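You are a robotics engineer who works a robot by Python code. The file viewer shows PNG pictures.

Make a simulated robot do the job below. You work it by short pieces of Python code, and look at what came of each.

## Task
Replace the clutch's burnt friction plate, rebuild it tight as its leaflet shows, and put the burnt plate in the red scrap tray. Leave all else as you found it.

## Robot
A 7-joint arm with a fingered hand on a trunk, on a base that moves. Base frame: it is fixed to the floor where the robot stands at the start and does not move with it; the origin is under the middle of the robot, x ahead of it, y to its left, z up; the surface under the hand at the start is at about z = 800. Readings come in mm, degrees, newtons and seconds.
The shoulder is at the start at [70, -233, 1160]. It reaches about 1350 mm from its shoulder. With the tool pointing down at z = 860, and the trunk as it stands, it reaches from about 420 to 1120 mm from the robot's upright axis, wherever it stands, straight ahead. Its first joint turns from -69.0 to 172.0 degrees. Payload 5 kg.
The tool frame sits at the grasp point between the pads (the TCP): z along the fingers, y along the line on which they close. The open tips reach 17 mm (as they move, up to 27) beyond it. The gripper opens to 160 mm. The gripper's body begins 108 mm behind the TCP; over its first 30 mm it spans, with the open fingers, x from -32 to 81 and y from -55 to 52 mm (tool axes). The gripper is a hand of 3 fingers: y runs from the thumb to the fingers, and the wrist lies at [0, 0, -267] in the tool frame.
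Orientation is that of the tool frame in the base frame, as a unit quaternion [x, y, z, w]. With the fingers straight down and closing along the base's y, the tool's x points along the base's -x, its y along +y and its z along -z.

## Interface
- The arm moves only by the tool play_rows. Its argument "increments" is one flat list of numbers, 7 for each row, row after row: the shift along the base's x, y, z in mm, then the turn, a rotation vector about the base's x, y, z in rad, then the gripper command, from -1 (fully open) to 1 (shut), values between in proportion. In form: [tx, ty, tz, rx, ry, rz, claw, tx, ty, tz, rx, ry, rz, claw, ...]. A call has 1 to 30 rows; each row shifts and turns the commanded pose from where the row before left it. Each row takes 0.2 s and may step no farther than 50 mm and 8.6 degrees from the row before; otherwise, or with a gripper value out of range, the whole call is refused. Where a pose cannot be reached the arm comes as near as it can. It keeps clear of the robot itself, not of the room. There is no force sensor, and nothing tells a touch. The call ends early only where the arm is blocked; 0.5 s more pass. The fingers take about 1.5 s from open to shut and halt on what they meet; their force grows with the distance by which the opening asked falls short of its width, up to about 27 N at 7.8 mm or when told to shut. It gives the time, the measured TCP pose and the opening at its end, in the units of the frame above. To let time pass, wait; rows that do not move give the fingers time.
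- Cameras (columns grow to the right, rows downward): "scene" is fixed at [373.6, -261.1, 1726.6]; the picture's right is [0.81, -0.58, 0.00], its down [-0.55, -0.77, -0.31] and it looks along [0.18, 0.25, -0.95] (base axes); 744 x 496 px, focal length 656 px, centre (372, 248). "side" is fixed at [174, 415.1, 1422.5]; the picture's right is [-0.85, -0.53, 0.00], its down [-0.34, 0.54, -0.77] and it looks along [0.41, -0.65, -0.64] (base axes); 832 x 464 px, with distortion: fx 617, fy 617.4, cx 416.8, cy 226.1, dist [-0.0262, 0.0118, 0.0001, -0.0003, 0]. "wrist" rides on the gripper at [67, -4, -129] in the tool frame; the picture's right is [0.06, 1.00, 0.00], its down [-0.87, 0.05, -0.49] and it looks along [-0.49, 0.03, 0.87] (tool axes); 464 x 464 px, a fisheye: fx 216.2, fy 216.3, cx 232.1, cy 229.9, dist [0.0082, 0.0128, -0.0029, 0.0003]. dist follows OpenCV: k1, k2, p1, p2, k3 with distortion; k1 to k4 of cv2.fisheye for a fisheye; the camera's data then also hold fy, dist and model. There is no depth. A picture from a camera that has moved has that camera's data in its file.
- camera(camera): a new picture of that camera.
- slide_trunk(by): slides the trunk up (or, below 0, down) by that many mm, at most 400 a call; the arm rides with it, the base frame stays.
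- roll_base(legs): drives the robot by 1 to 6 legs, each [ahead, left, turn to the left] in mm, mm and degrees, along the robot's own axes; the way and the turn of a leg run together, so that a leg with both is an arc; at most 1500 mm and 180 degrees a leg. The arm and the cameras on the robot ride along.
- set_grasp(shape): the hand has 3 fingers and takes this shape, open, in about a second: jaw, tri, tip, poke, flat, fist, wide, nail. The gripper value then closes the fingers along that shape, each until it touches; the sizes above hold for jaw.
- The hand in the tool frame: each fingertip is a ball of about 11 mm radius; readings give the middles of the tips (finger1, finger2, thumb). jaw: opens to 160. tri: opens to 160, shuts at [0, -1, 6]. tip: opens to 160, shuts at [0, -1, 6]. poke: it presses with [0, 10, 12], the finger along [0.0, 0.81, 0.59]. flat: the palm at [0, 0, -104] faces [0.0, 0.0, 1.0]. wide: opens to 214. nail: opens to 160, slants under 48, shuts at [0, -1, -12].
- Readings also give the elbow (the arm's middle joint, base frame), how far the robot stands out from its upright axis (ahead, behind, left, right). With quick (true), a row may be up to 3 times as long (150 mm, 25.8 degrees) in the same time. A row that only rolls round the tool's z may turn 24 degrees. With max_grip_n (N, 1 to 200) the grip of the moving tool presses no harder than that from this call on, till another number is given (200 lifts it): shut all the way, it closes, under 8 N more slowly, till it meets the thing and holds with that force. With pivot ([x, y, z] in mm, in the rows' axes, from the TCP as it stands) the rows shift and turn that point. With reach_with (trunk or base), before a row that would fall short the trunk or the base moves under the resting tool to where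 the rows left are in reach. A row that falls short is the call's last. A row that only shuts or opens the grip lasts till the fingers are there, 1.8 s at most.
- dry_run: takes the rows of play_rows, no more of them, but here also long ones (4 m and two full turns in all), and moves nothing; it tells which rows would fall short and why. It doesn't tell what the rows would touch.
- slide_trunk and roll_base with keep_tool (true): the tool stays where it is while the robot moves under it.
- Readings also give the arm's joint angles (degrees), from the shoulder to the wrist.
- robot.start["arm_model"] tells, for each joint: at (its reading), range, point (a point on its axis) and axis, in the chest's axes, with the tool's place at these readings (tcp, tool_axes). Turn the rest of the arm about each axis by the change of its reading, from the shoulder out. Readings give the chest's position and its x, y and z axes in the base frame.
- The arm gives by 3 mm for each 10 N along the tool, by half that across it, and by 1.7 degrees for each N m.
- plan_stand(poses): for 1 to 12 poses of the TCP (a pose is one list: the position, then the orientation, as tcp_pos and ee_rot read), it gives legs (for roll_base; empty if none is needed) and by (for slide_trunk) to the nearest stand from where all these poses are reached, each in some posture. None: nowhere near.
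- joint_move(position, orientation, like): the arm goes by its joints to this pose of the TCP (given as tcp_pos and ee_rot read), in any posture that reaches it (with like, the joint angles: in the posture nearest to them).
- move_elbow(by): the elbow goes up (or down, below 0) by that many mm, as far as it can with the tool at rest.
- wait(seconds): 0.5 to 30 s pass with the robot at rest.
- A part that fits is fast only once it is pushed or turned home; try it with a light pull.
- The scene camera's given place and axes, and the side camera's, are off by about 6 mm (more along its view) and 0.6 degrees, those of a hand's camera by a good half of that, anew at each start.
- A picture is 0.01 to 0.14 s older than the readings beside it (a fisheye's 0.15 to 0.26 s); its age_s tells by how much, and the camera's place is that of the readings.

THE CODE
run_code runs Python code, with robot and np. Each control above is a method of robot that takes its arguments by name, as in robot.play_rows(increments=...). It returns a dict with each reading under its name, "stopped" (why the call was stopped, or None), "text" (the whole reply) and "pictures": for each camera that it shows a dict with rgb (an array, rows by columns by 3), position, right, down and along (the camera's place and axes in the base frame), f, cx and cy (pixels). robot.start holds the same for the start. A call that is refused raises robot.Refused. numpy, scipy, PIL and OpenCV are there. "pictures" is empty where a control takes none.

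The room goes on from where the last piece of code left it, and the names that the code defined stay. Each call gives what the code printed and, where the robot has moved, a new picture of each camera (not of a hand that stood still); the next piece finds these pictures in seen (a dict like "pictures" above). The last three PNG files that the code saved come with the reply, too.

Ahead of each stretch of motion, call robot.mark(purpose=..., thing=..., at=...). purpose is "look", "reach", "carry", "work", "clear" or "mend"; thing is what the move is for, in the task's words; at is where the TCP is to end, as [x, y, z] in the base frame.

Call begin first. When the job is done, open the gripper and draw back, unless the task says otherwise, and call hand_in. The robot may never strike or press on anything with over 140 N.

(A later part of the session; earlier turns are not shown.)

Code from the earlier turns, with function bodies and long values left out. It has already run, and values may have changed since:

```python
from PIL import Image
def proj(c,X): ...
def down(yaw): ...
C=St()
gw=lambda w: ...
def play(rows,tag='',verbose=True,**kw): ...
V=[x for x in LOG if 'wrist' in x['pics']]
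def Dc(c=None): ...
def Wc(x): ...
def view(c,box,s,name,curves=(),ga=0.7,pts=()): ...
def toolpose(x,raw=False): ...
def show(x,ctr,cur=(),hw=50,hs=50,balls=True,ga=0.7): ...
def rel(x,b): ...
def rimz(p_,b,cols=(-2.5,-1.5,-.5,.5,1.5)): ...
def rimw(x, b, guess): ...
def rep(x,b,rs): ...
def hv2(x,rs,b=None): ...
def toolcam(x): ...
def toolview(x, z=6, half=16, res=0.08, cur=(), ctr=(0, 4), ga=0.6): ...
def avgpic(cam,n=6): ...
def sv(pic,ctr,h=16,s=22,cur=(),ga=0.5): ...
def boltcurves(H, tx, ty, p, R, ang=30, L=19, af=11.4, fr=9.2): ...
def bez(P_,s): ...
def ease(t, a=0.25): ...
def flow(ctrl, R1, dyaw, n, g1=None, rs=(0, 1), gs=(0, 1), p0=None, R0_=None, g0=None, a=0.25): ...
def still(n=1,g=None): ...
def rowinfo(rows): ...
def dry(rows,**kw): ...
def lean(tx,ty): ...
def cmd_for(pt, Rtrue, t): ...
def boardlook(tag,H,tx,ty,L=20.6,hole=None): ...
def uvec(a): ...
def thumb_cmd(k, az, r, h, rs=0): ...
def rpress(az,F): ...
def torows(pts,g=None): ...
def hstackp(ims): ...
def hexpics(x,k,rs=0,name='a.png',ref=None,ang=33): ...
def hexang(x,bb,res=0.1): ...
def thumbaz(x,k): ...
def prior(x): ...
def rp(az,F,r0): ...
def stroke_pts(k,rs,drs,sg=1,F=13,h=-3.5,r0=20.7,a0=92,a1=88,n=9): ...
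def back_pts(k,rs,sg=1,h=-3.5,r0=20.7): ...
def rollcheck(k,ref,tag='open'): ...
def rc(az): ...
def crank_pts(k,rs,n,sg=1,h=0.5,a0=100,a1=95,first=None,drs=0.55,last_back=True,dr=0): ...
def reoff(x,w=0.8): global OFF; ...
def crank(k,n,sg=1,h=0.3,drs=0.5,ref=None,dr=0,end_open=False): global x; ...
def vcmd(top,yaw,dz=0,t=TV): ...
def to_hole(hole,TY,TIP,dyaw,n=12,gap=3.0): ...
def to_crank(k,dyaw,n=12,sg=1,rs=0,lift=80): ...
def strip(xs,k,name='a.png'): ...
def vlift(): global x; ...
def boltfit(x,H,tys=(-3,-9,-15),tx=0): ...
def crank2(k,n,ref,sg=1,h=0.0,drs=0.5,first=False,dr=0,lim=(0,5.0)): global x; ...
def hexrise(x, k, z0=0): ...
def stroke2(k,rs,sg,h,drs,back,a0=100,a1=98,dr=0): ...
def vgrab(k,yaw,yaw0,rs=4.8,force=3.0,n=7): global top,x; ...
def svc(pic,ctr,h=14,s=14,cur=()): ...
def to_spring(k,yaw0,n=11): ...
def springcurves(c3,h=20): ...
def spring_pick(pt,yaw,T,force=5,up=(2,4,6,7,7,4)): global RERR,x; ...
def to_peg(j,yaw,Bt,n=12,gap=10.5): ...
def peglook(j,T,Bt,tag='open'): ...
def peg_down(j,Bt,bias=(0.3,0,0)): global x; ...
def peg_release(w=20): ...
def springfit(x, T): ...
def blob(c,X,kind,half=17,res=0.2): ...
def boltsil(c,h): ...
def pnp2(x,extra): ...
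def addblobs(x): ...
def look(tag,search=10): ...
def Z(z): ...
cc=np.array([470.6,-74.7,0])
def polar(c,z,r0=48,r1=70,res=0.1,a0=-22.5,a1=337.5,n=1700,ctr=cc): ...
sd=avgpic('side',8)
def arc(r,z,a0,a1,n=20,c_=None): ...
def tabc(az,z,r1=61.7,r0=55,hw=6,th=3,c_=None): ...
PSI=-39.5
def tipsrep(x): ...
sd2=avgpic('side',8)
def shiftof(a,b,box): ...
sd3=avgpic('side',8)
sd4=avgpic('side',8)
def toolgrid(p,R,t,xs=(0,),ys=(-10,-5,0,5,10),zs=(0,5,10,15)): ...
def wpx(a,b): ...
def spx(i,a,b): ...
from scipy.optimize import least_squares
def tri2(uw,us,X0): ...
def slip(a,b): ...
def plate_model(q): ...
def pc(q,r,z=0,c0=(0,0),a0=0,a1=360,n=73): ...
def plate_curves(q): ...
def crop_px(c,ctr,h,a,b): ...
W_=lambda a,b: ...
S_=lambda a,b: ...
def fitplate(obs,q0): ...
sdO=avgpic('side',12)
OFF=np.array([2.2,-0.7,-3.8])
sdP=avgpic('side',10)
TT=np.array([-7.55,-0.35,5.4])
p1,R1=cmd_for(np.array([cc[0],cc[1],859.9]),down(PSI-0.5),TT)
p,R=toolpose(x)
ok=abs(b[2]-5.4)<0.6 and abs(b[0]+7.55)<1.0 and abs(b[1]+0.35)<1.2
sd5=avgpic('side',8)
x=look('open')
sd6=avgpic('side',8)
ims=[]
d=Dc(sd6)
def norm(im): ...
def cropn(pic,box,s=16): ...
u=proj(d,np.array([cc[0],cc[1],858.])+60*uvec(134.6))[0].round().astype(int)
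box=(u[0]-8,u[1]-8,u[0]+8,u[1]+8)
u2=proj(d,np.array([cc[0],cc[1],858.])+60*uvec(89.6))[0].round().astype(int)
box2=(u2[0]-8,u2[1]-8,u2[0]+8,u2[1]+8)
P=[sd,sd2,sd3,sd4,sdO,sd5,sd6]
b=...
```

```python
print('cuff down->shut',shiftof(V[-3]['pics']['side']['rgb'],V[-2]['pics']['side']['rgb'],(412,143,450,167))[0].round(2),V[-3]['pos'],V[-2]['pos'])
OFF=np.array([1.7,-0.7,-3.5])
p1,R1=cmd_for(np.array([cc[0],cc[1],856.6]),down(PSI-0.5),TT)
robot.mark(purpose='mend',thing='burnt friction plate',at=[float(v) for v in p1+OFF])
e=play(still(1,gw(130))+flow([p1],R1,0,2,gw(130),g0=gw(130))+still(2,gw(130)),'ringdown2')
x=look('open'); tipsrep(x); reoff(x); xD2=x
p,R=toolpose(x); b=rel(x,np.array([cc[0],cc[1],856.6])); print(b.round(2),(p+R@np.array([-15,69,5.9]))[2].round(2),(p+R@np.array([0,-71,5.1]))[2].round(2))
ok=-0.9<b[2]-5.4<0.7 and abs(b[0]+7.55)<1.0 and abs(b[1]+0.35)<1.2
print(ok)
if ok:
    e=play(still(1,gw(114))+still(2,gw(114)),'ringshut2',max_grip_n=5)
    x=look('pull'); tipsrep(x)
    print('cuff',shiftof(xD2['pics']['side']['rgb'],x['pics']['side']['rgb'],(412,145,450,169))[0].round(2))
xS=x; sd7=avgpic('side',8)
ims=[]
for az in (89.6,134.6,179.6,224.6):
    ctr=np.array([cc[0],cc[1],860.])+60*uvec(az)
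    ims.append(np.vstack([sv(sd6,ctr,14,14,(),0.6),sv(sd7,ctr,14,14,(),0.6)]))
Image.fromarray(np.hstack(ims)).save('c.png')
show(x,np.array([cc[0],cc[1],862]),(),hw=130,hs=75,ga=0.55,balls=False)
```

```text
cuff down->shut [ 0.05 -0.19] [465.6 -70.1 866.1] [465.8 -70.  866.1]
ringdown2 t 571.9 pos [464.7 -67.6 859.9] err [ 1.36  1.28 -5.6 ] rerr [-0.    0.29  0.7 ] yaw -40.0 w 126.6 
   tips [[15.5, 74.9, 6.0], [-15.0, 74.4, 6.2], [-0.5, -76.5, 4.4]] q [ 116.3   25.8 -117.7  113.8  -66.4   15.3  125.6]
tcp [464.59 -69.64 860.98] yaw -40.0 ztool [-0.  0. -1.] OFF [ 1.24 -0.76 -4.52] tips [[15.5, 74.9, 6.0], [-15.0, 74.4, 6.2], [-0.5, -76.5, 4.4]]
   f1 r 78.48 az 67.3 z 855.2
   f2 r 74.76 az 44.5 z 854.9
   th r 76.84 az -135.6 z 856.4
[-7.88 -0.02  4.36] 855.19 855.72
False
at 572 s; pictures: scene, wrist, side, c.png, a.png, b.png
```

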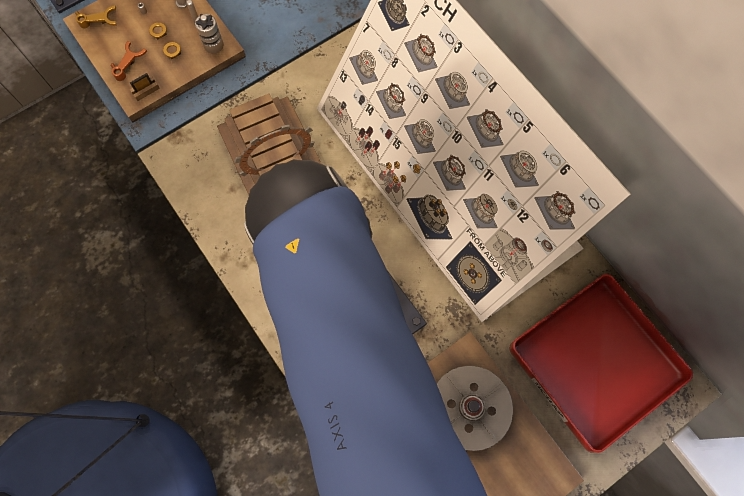

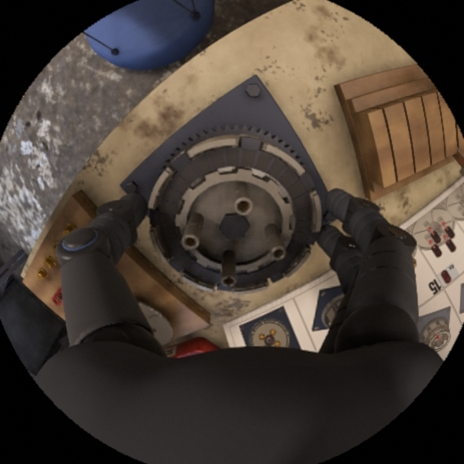

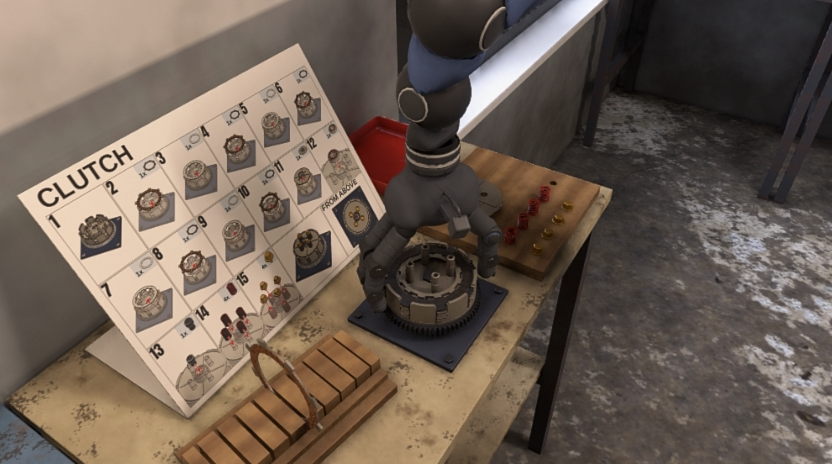

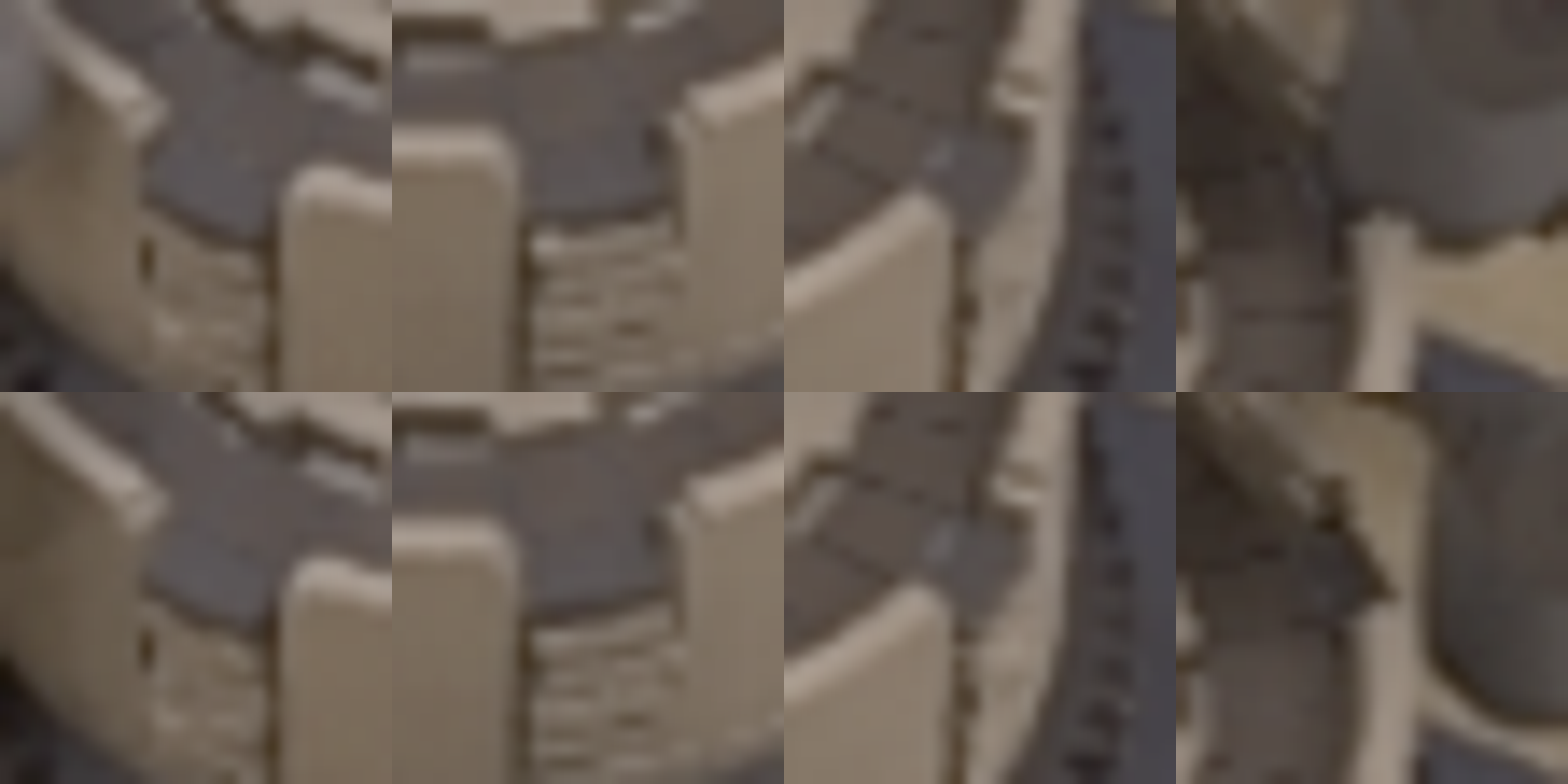

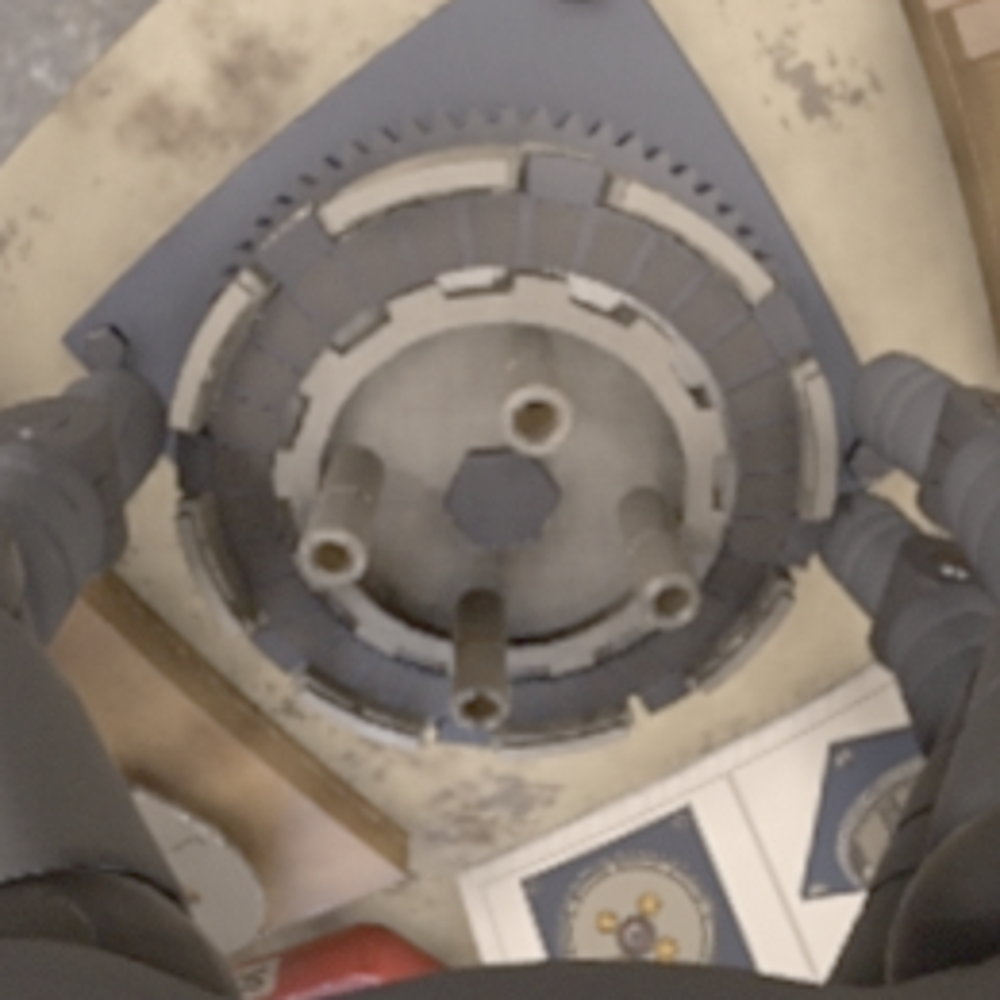

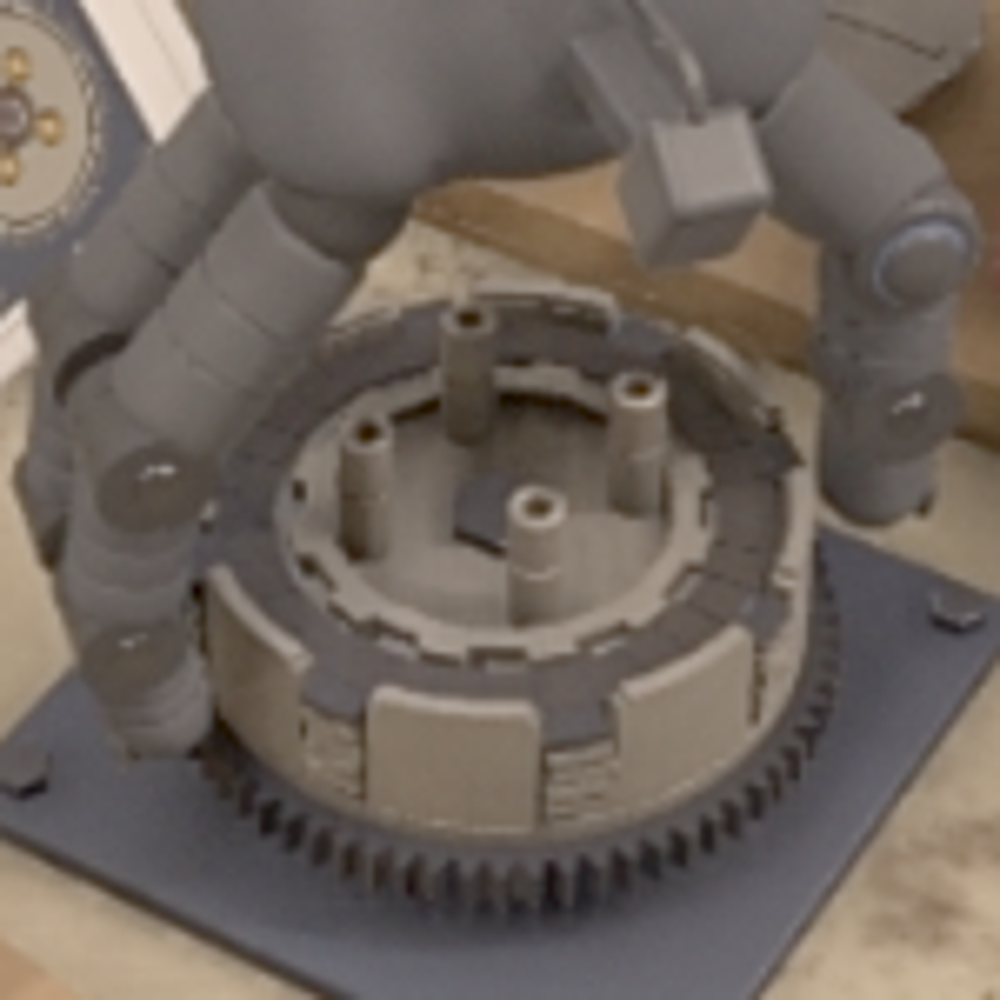

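```python
dp=np.array([0,0,1.7])
robot.mark(purpose='reach',thing='burnt friction plate',at=[float(v) for v in C.p+OFF+dp])
e=play(torows([C.p+dp])+still(1)+still(1,gw(114))+still(1,gw(114)),'ringshut2',max_grip_n=5)
x=look('pull'); tipsrep(x)
print('cuff',shiftof(xD2['pics']['side']['rgb'],x['pics']['side']['rgb'],(412,145,450,169))[0].round(2))
xS=x; sd8=avgpic('side',8)
ims=[]
for az in (89.6,134.6,179.6,224.6):
    ctr=np.array([cc[0],cc[1],860.])+60*uvec(az)
    ims.append(np.vstack([sv(sd7,ctr,14,14,(),0.6),sv(sd8,ctr,14,14,(),0.6)]))
Image.fromarray(np.hstack(ims)).save('c.png')
show(x,np.array([cc[0],cc[1],862]),(),hw=130,hs=75,ga=0.55,balls=False)
```

```text
ringshut2 t 573.8 pos [464.4 -69.3 864.8] err [ 1.06 -0.42 -2.4 ] rerr [-0.15  0.22  0.44] yaw -40.2 w 113.6 
   tips [[15.4, 64.1, 6.7], [-15.4, 68.2, 4.9], [-0.5, -70.3, 5.9]] q [ 116.6   25.7 -117.5  113.6  -66.8   15.8  125.8]
tcp [465.37 -69.37 864.13] yaw -40.3 ztool [-0.  0. -1.] OFF [ 2.03 -0.49 -3.07] tips [[15.4, 64.1, 6.7], [-15.4, 68.2, 4.9], [-0.5, -70.3, 5.9]]
   f1 r 68.69 az 69.2 z 857.4
   f2 r 69.34 az 43.1 z 859.1
   th r 69.97 az -136.0 z 858.3
cuff [-1.11 -2.96]
at 574 s; pictures: scene, wrist, side, c.png, a.png, b.png
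```

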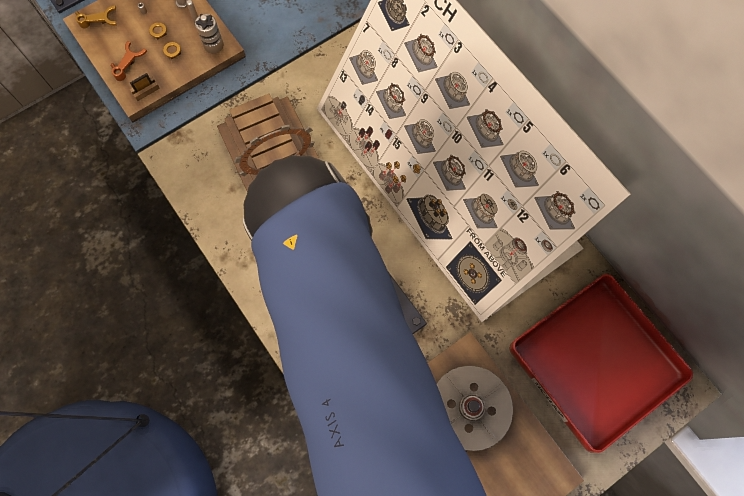

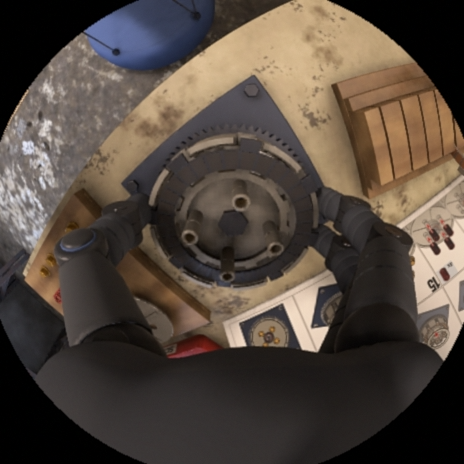

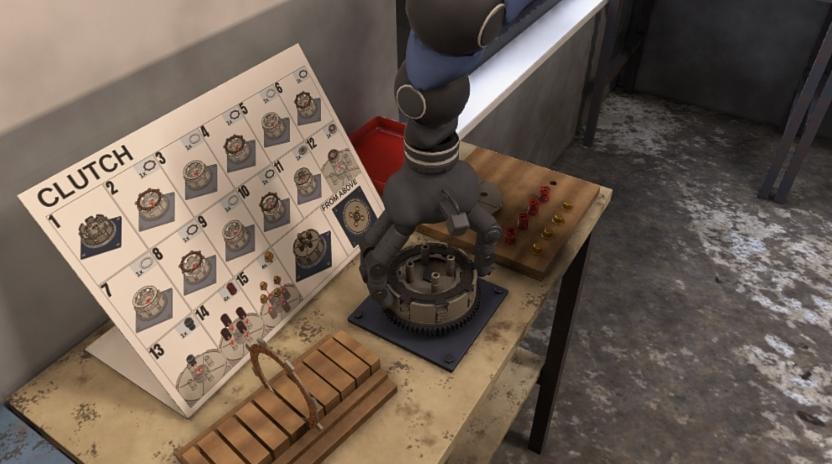

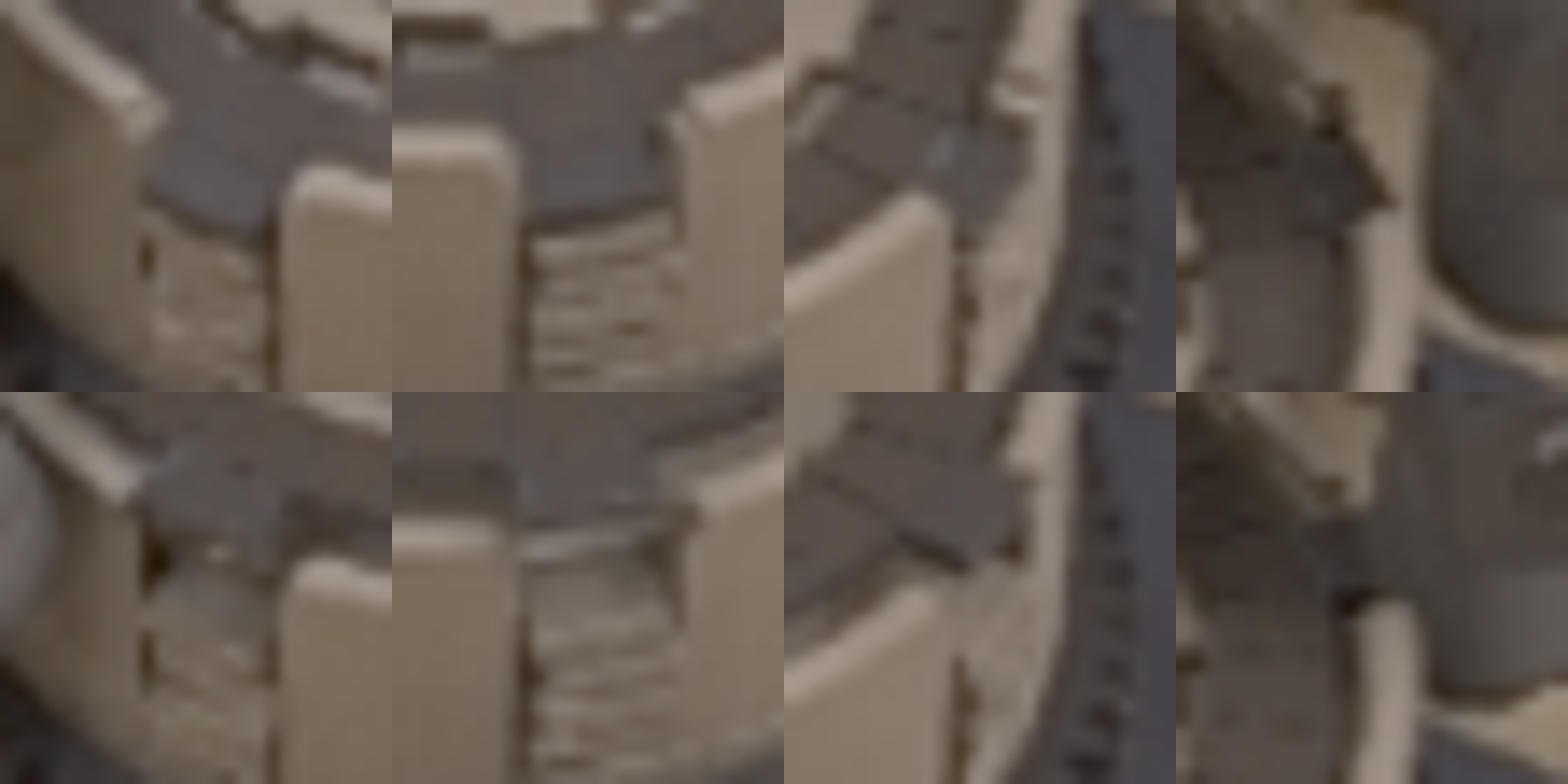

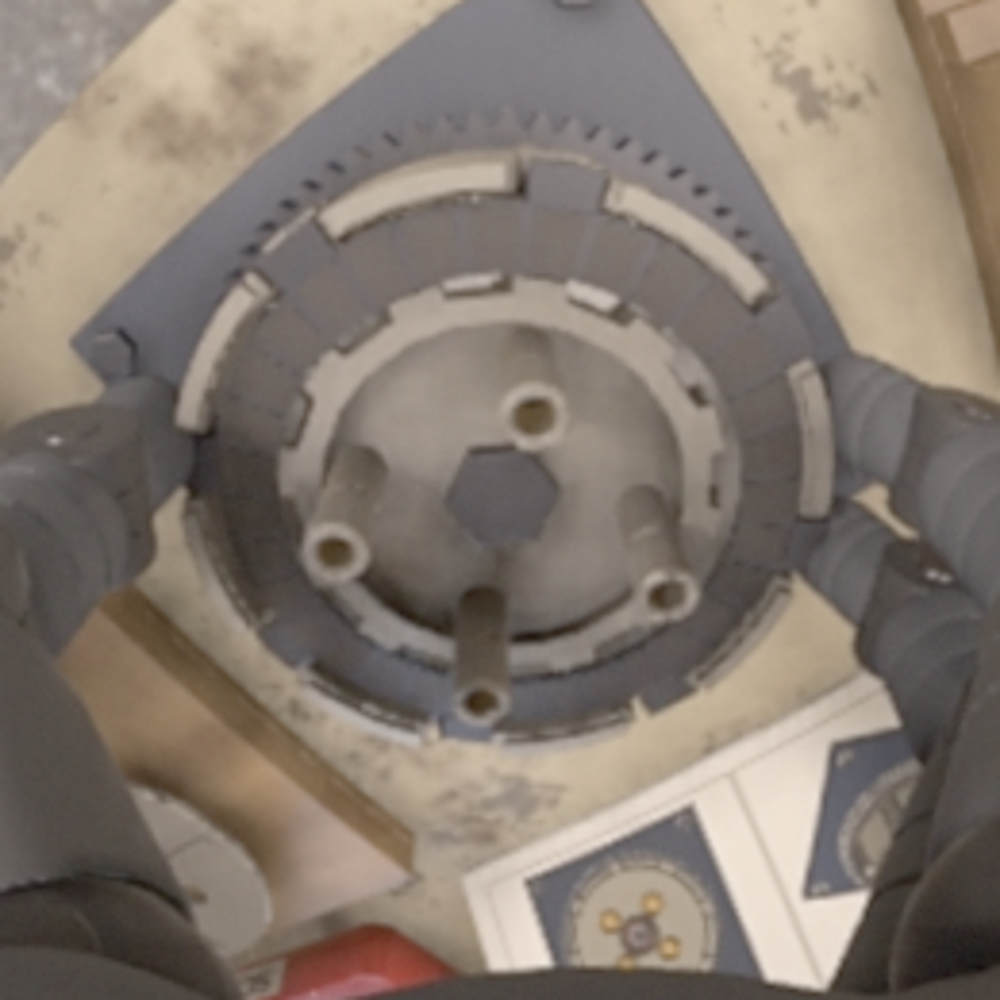

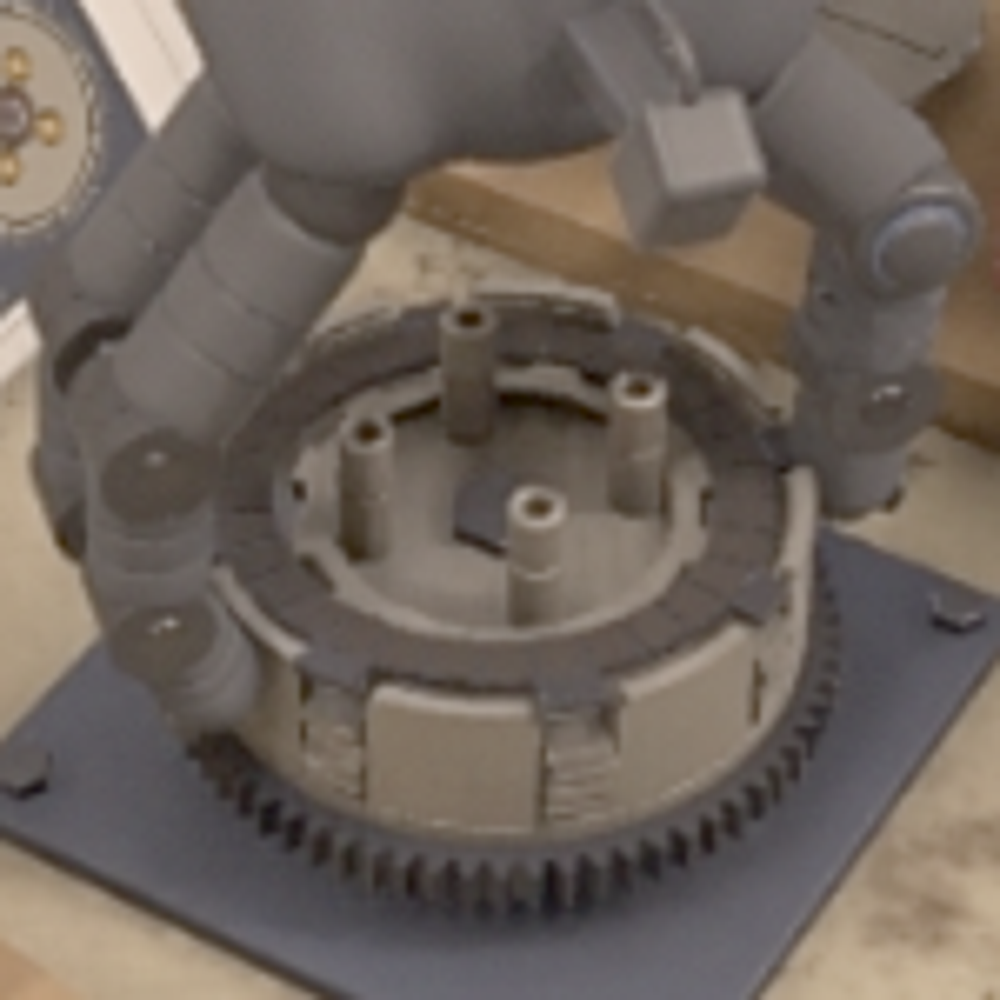

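```python
robot.mark(purpose='carry',thing='burnt friction plate',at=[float(v) for v in C.p+OFF+[0,0,14]])
e=play(torows([C.p+[0,0,h] for h in (2,6,10,14)])+still(2),'ringlift2')
x=look('pull'); tipsrep(x); xL=x
show(x,np.array([cc[0],cc[1],870]),(),hw=130,hs=75,ga=0.55,balls=False)
```

```text
ringlift2 t 576.1 pos [464.4 -68.7 875.8] err [ 1.06  0.18 -5.4 ] rerr [0.17 0.1  0.7 ] yaw -40.0 w 112.9 
   tips [[14.9, 67.8, 5.9], [-15.4, 68.2, 4.9], [-0.1, -69.2, 4.9]] q [ 117.4   26.1 -116.9  113.8  -67.3   16.6  125.4]
tcp [466.35 -70.09 876.92] yaw -40.0 ztool [-0.  0. -1.] OFF [ 3.01 -1.21 -4.28] tips [[14.9, 67.8, 5.9], [-15.4, 68.2, 4.9], [-0.1, -69.2, 4.9]]
   f1 r 71.80 az 67.1 z 871.2
   f2 r 69.62 az 42.4 z 872.1
   th r 68.66 az -135.2 z 871.9
at 576 s; pictures: scene, wrist, side, a.png, b.png
```

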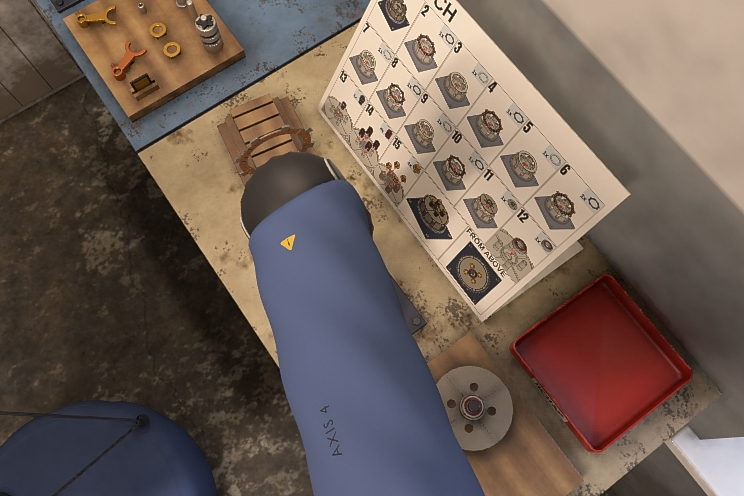

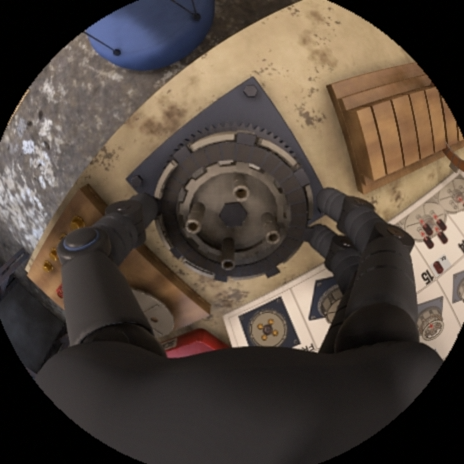

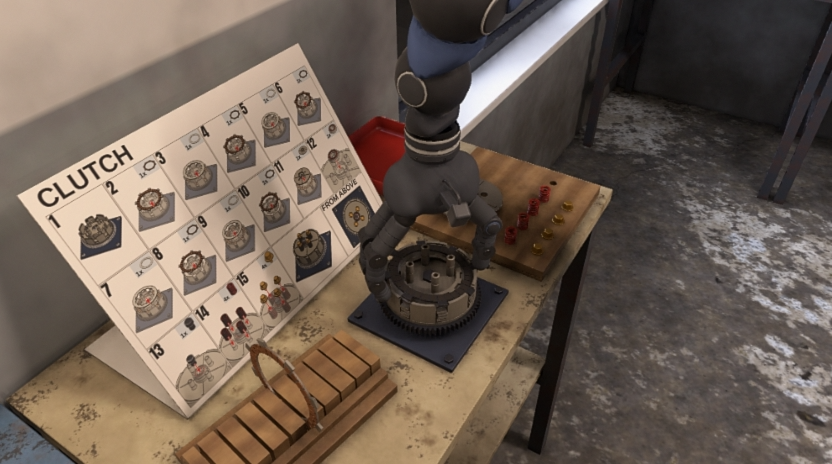

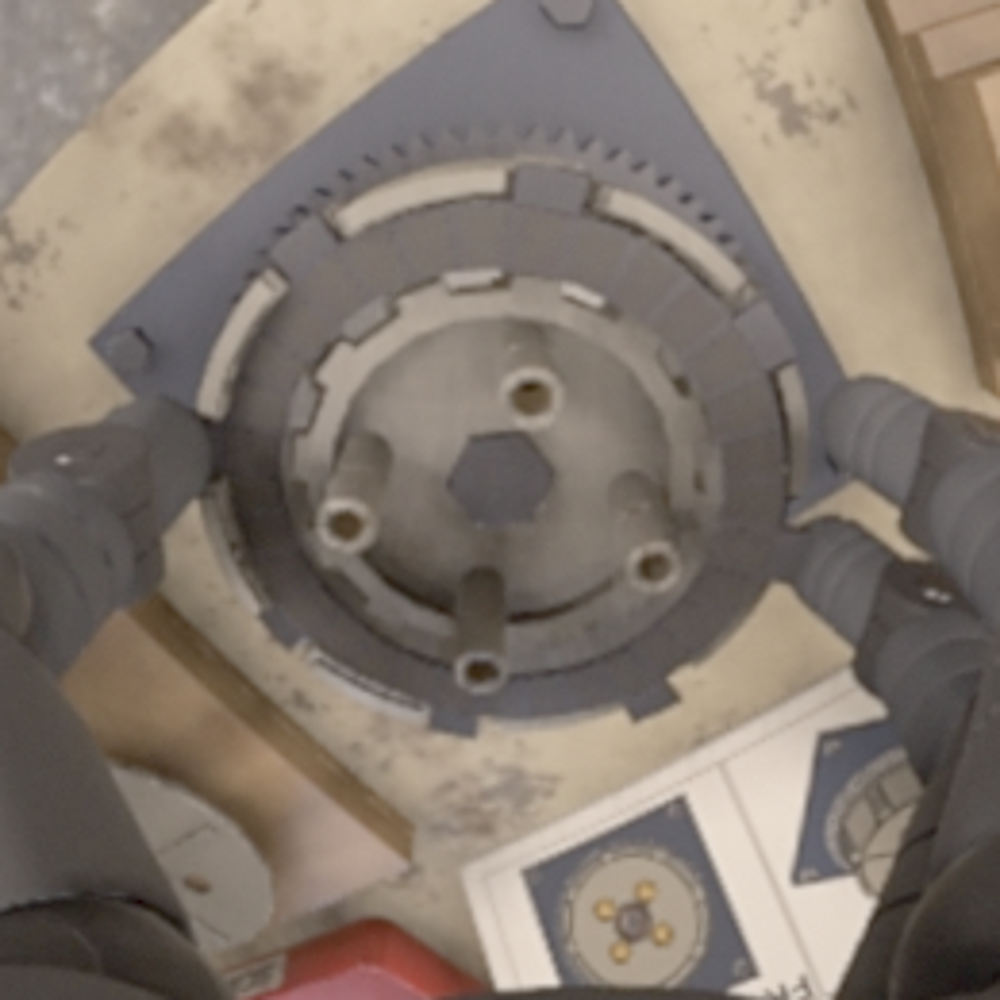

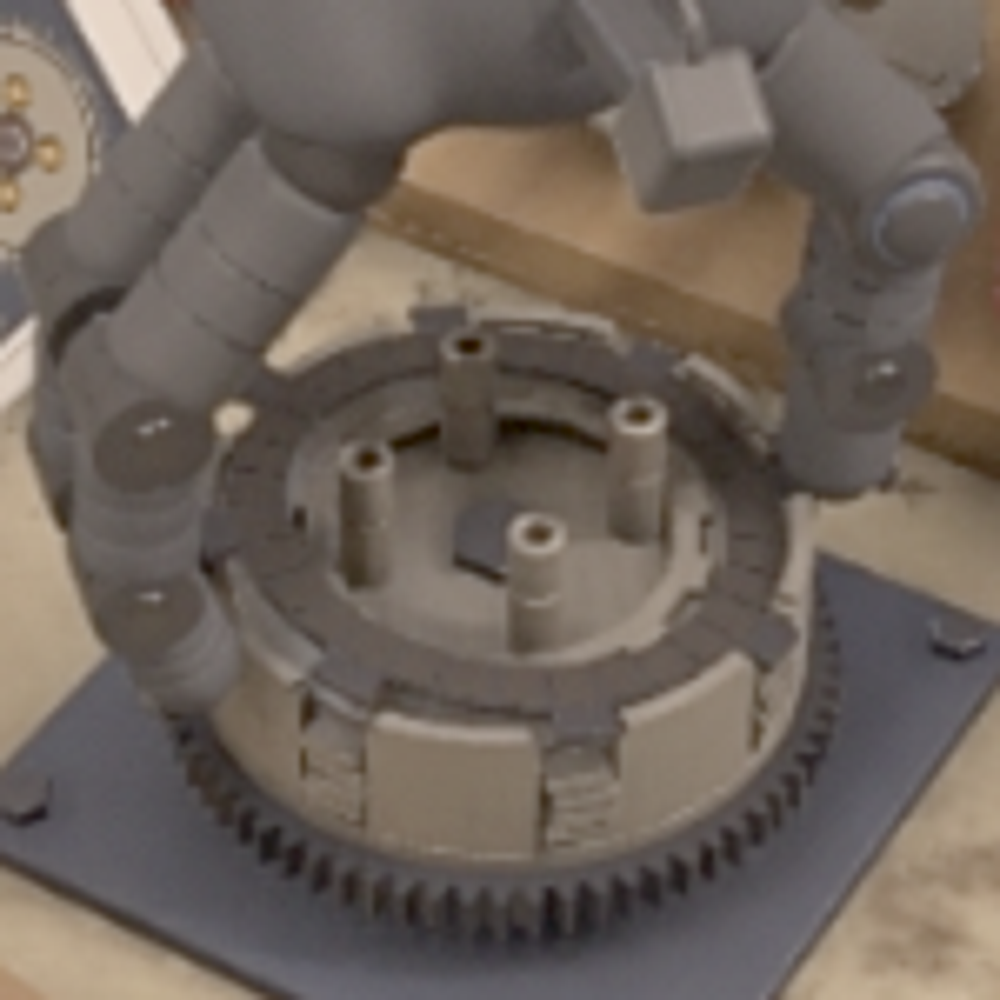

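```python
def ring_curves(q,th=0):
    o,Rp=plate_model(q); cu=[pc(q,43.2,-th)]
    P=[]
    for k in range(8):
        a=45*k; u=uvec(a); v=uvec(a+90)
        P+=[54.5*u-6*v,61.3*u-6*v,61.3*u+6*v,54.5*u+6*v]+[54.85*uvec(a+t) for t in np.linspace(7,38,6)]
    P.append(P[0]); cu.append(o+(np.array(P)-[0,0,th])@Rp.T); return cu
wv=avgpic('wrist',8); c=dict(Wc(x)); c['rgb']=wv['rgb']; sd9=avgpic('side',10); d=Dc(sd9)
ctr=np.array([cc[0],cc[1],870.])
uw=proj(c,ctr)[0].round().astype(int); us=proj(d,ctr)[0].round().astype(int)
view(c,(uw[0]-100,uw[1]-85,uw[0]+100,uw[1]+75),7,'a.png',(),0.42)
view(d,(us[0]-56,us[1]-40,us[0]+56,us[1]+46),13,'b.png',(),0.42)
```

```text
at 576 s; pictures: a.png, b.png
```

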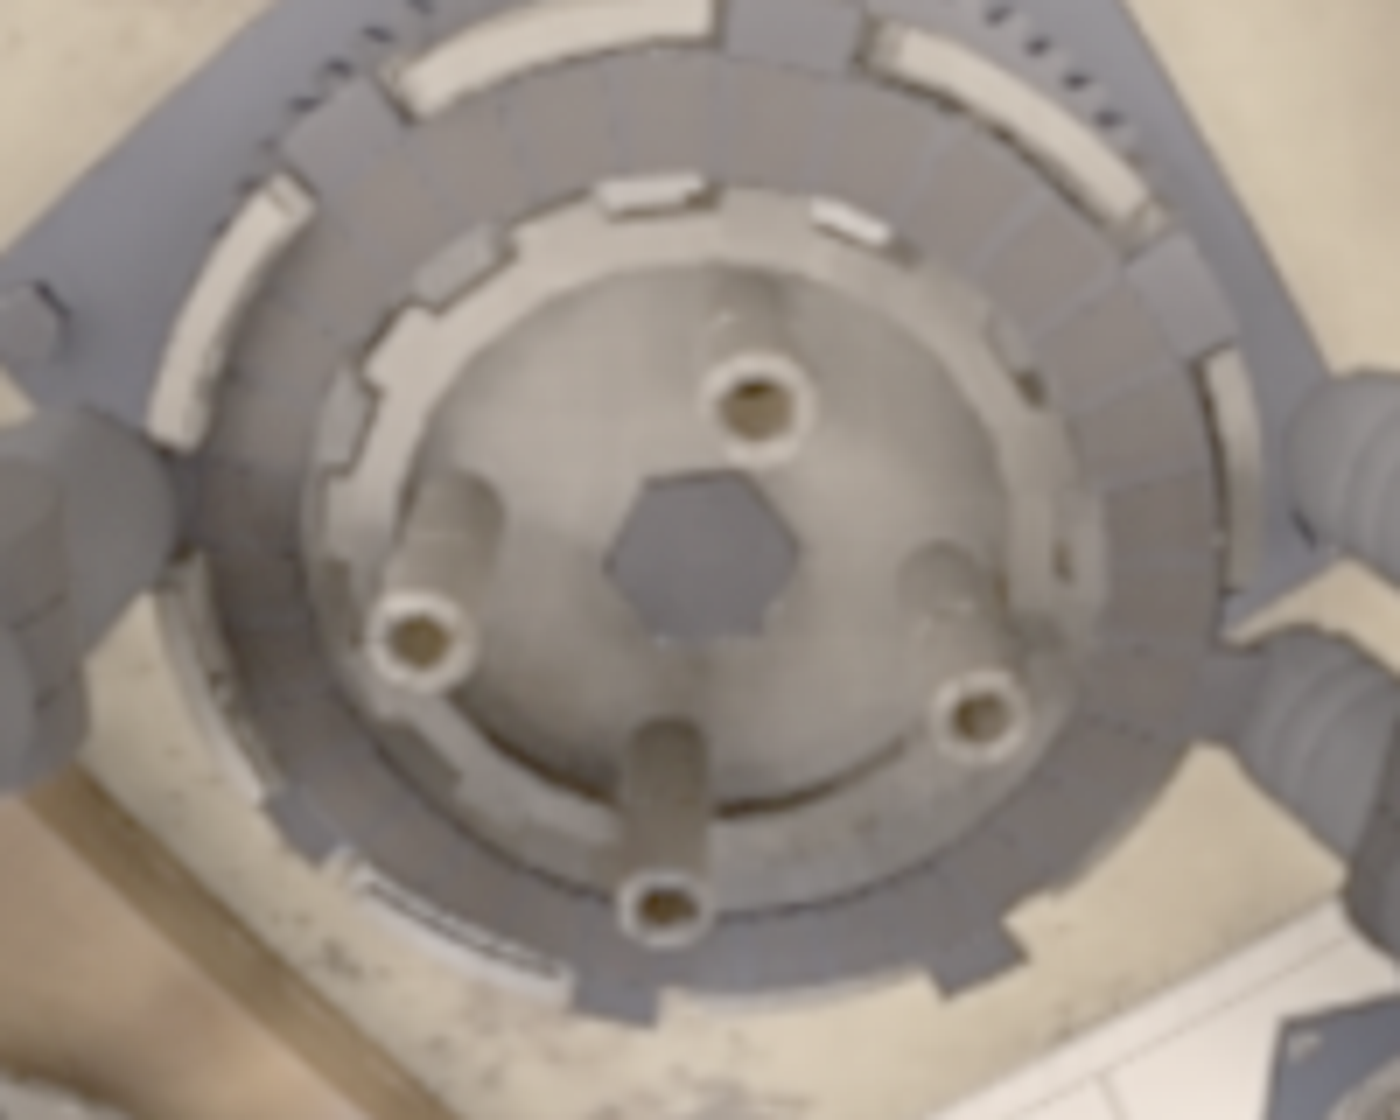

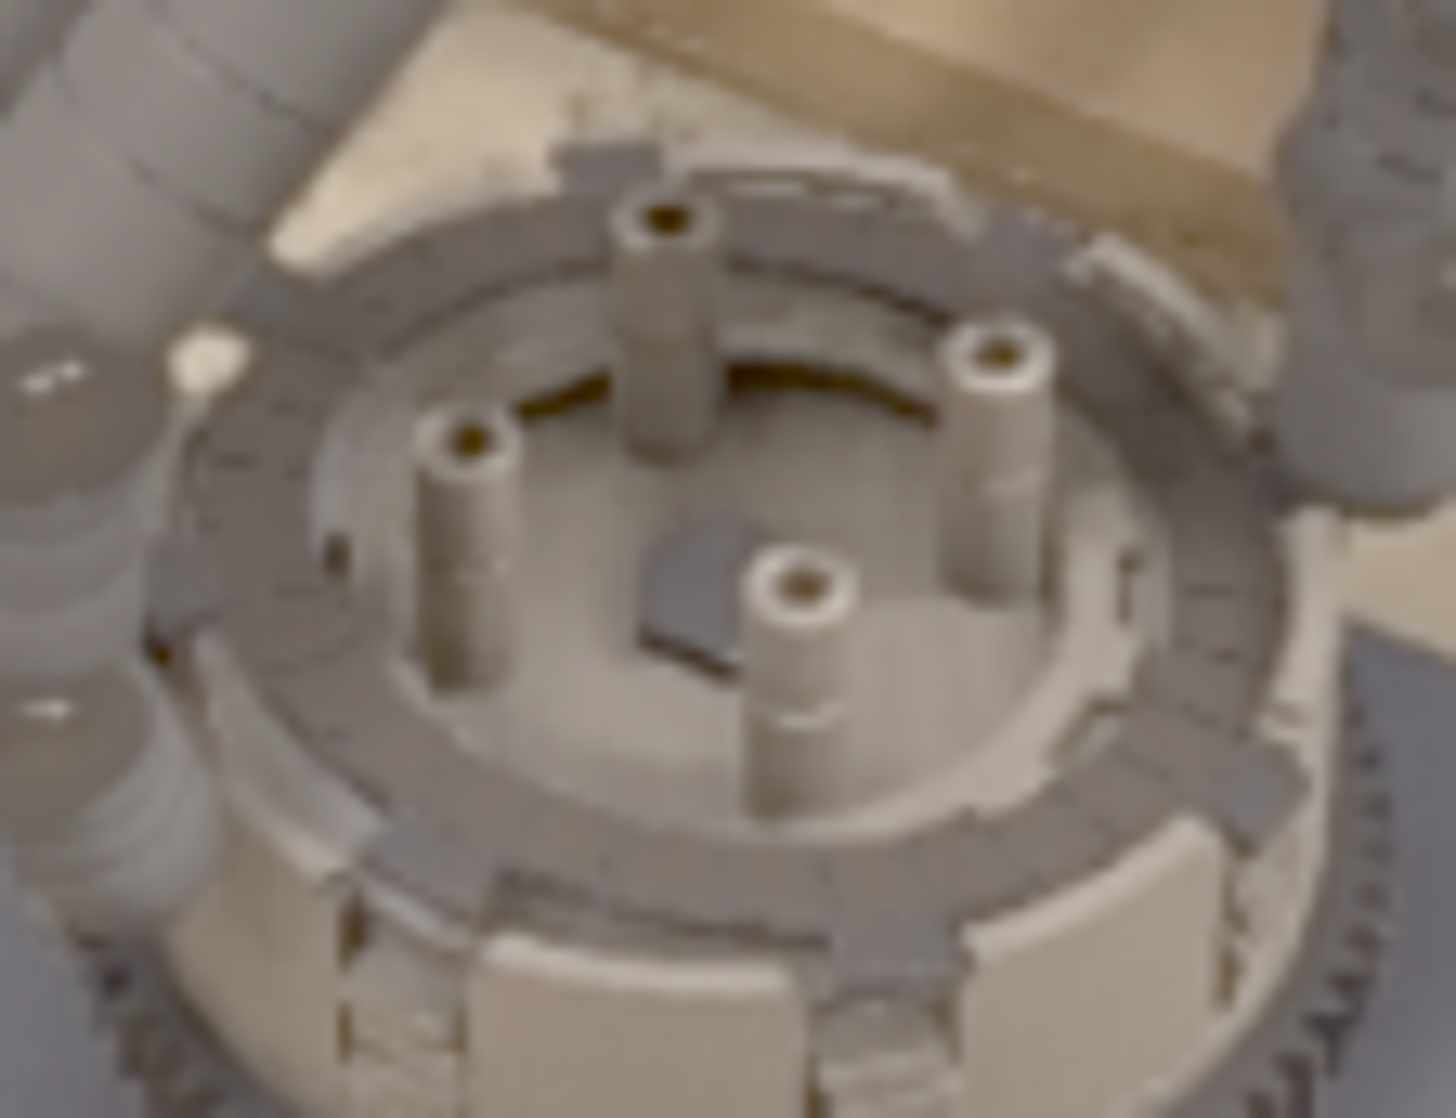

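```python
def TC(az,side,r=61.3): return r*uvec(az)+side*6*uvec(az+90)
def fitring(obs,q0):
    q0=np.array(q0,float)
    def f(dq):
        q=q0+dq-10; o,Rp=plate_model(q); res=[]
        for c_,k,uv in obs:
            if np.isscalar(k):
                U=proj(c_,pc(q,k,n=181)); i=np.linalg.norm(U[:-1]-uv,axis=1).argmin(); t=U[i+1]-U[i-1 if i else -2]; t/=np.linalg.norm(t); res.append(t[0]*(uv-U[i])[1]-t[1]*(uv-U[i])[0])
            else: res+=list(proj(c_,o+Rp@np.array(k,float))[0]-uv)
        return np.array(res)
    s=least_squares(f,np.full(6,10.),diff_step=1e-3); return q0+s.x-10,s.fun
W_=lambda a,b:np.array([uw[0]-100+(a+.5)/7-.5,uw[1]-85+(b+.5)/7-.5]); S_=lambda a,b:np.array([us[0]-56+(a+.5)/13-.5,us[1]-40+(b+.5)/13-.5])
obs=[(c,TC(0,1),W_(1028,958)),(c,TC(0,-1),W_(943,996)),(c,TC(-45,1),W_(657,1025)),(c,TC(-45,-1),W_(572,1012)),(c,TC(90,1),W_(1185,232)),(c,TC(90,-1),W_(1238,330)),(c,TC(180,1),W_(280,155))]
obs+=[(c,43.2,W_(*t)) for t in ((760,185),(560,200),(305,500),(1105,520),(1000,315),(850,895),(480,830))]
obs+=[(d,TC(-45,1),S_(553,152)),(d,TC(-45,-1),S_(660,143)),(d,TC(180,1),S_(1312,775)),(d,TC(90,-1),S_(362,868)),(d,TC(90,1),S_(470,922)),(d,TC(135,1),S_(958,975))]
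obs+=[(d,43.2,S_(*t)) for t in ((312,510),(1168,590),(760,845),(560,800),(980,810),(780,258),(480,290))]
qR,res=fitring(obs,[cc[0],cc[1],868,0,0,0]); print(qR.round(2),res.round(1))
o,Rp=plate_model(qR)
for az in range(0,360,45): print(az,(o+Rp@(61.3*uvec(az))).round(1),rel(x,o+Rp@(61.3*uvec(az))).round(1))
view(c,(uw[0]-110,uw[1]-100,uw[0]+110,uw[1]+75),6,'a.png',ring_curves(qR),0.42)
view(d,(us[0]-56,us[1]-40,us[0]+56,us[1]+46),13,'b.png',ring_curves(qR),0.42)
```

```text
[470.18 -76.05 866.93   5.08  -4.53  -0.61] [ 0.2 -0.4  0.1 -0.1  0.7  0.2 -0.4 -0.7 -1.2 -0.5 -0.3  0.2  0.5 -0.5 -0.1 -0.6 -0.5  0.3 -0.4 -0.4 -1.7 -0.7 -0.1 -0.4  0.1 -0.4 -0.1 -0.8 -1.  -0.9 -0.9
 -0.1 -0.1 -0.5 -0.1  0.  -0.1 -0.4  0.6  0.3]
0 [531.3 -76.9 871.7] [-54.1  36.5   5.1]
45 [513.7 -33.5 874.2] [-12.7  58.5   2.8]
90 [470.6 -15.  872.4] [32.2 44.9  4.7]
135 [427.3 -32.3 867.4] [54.2  3.8  9.7]
180 [409.1 -75.2 862.1] [ 40.5 -40.8  14.8]
225 [ 426.7 -118.6  859.7] [ -0.9 -62.7  17.1]
270 [ 469.7 -137.1  861.5] [-45.8 -49.2  15.2]
315 [ 513.1 -119.8  866.4] [-67.8  -8.   10.2]
at 576 s; pictures: a.png, b.png
```

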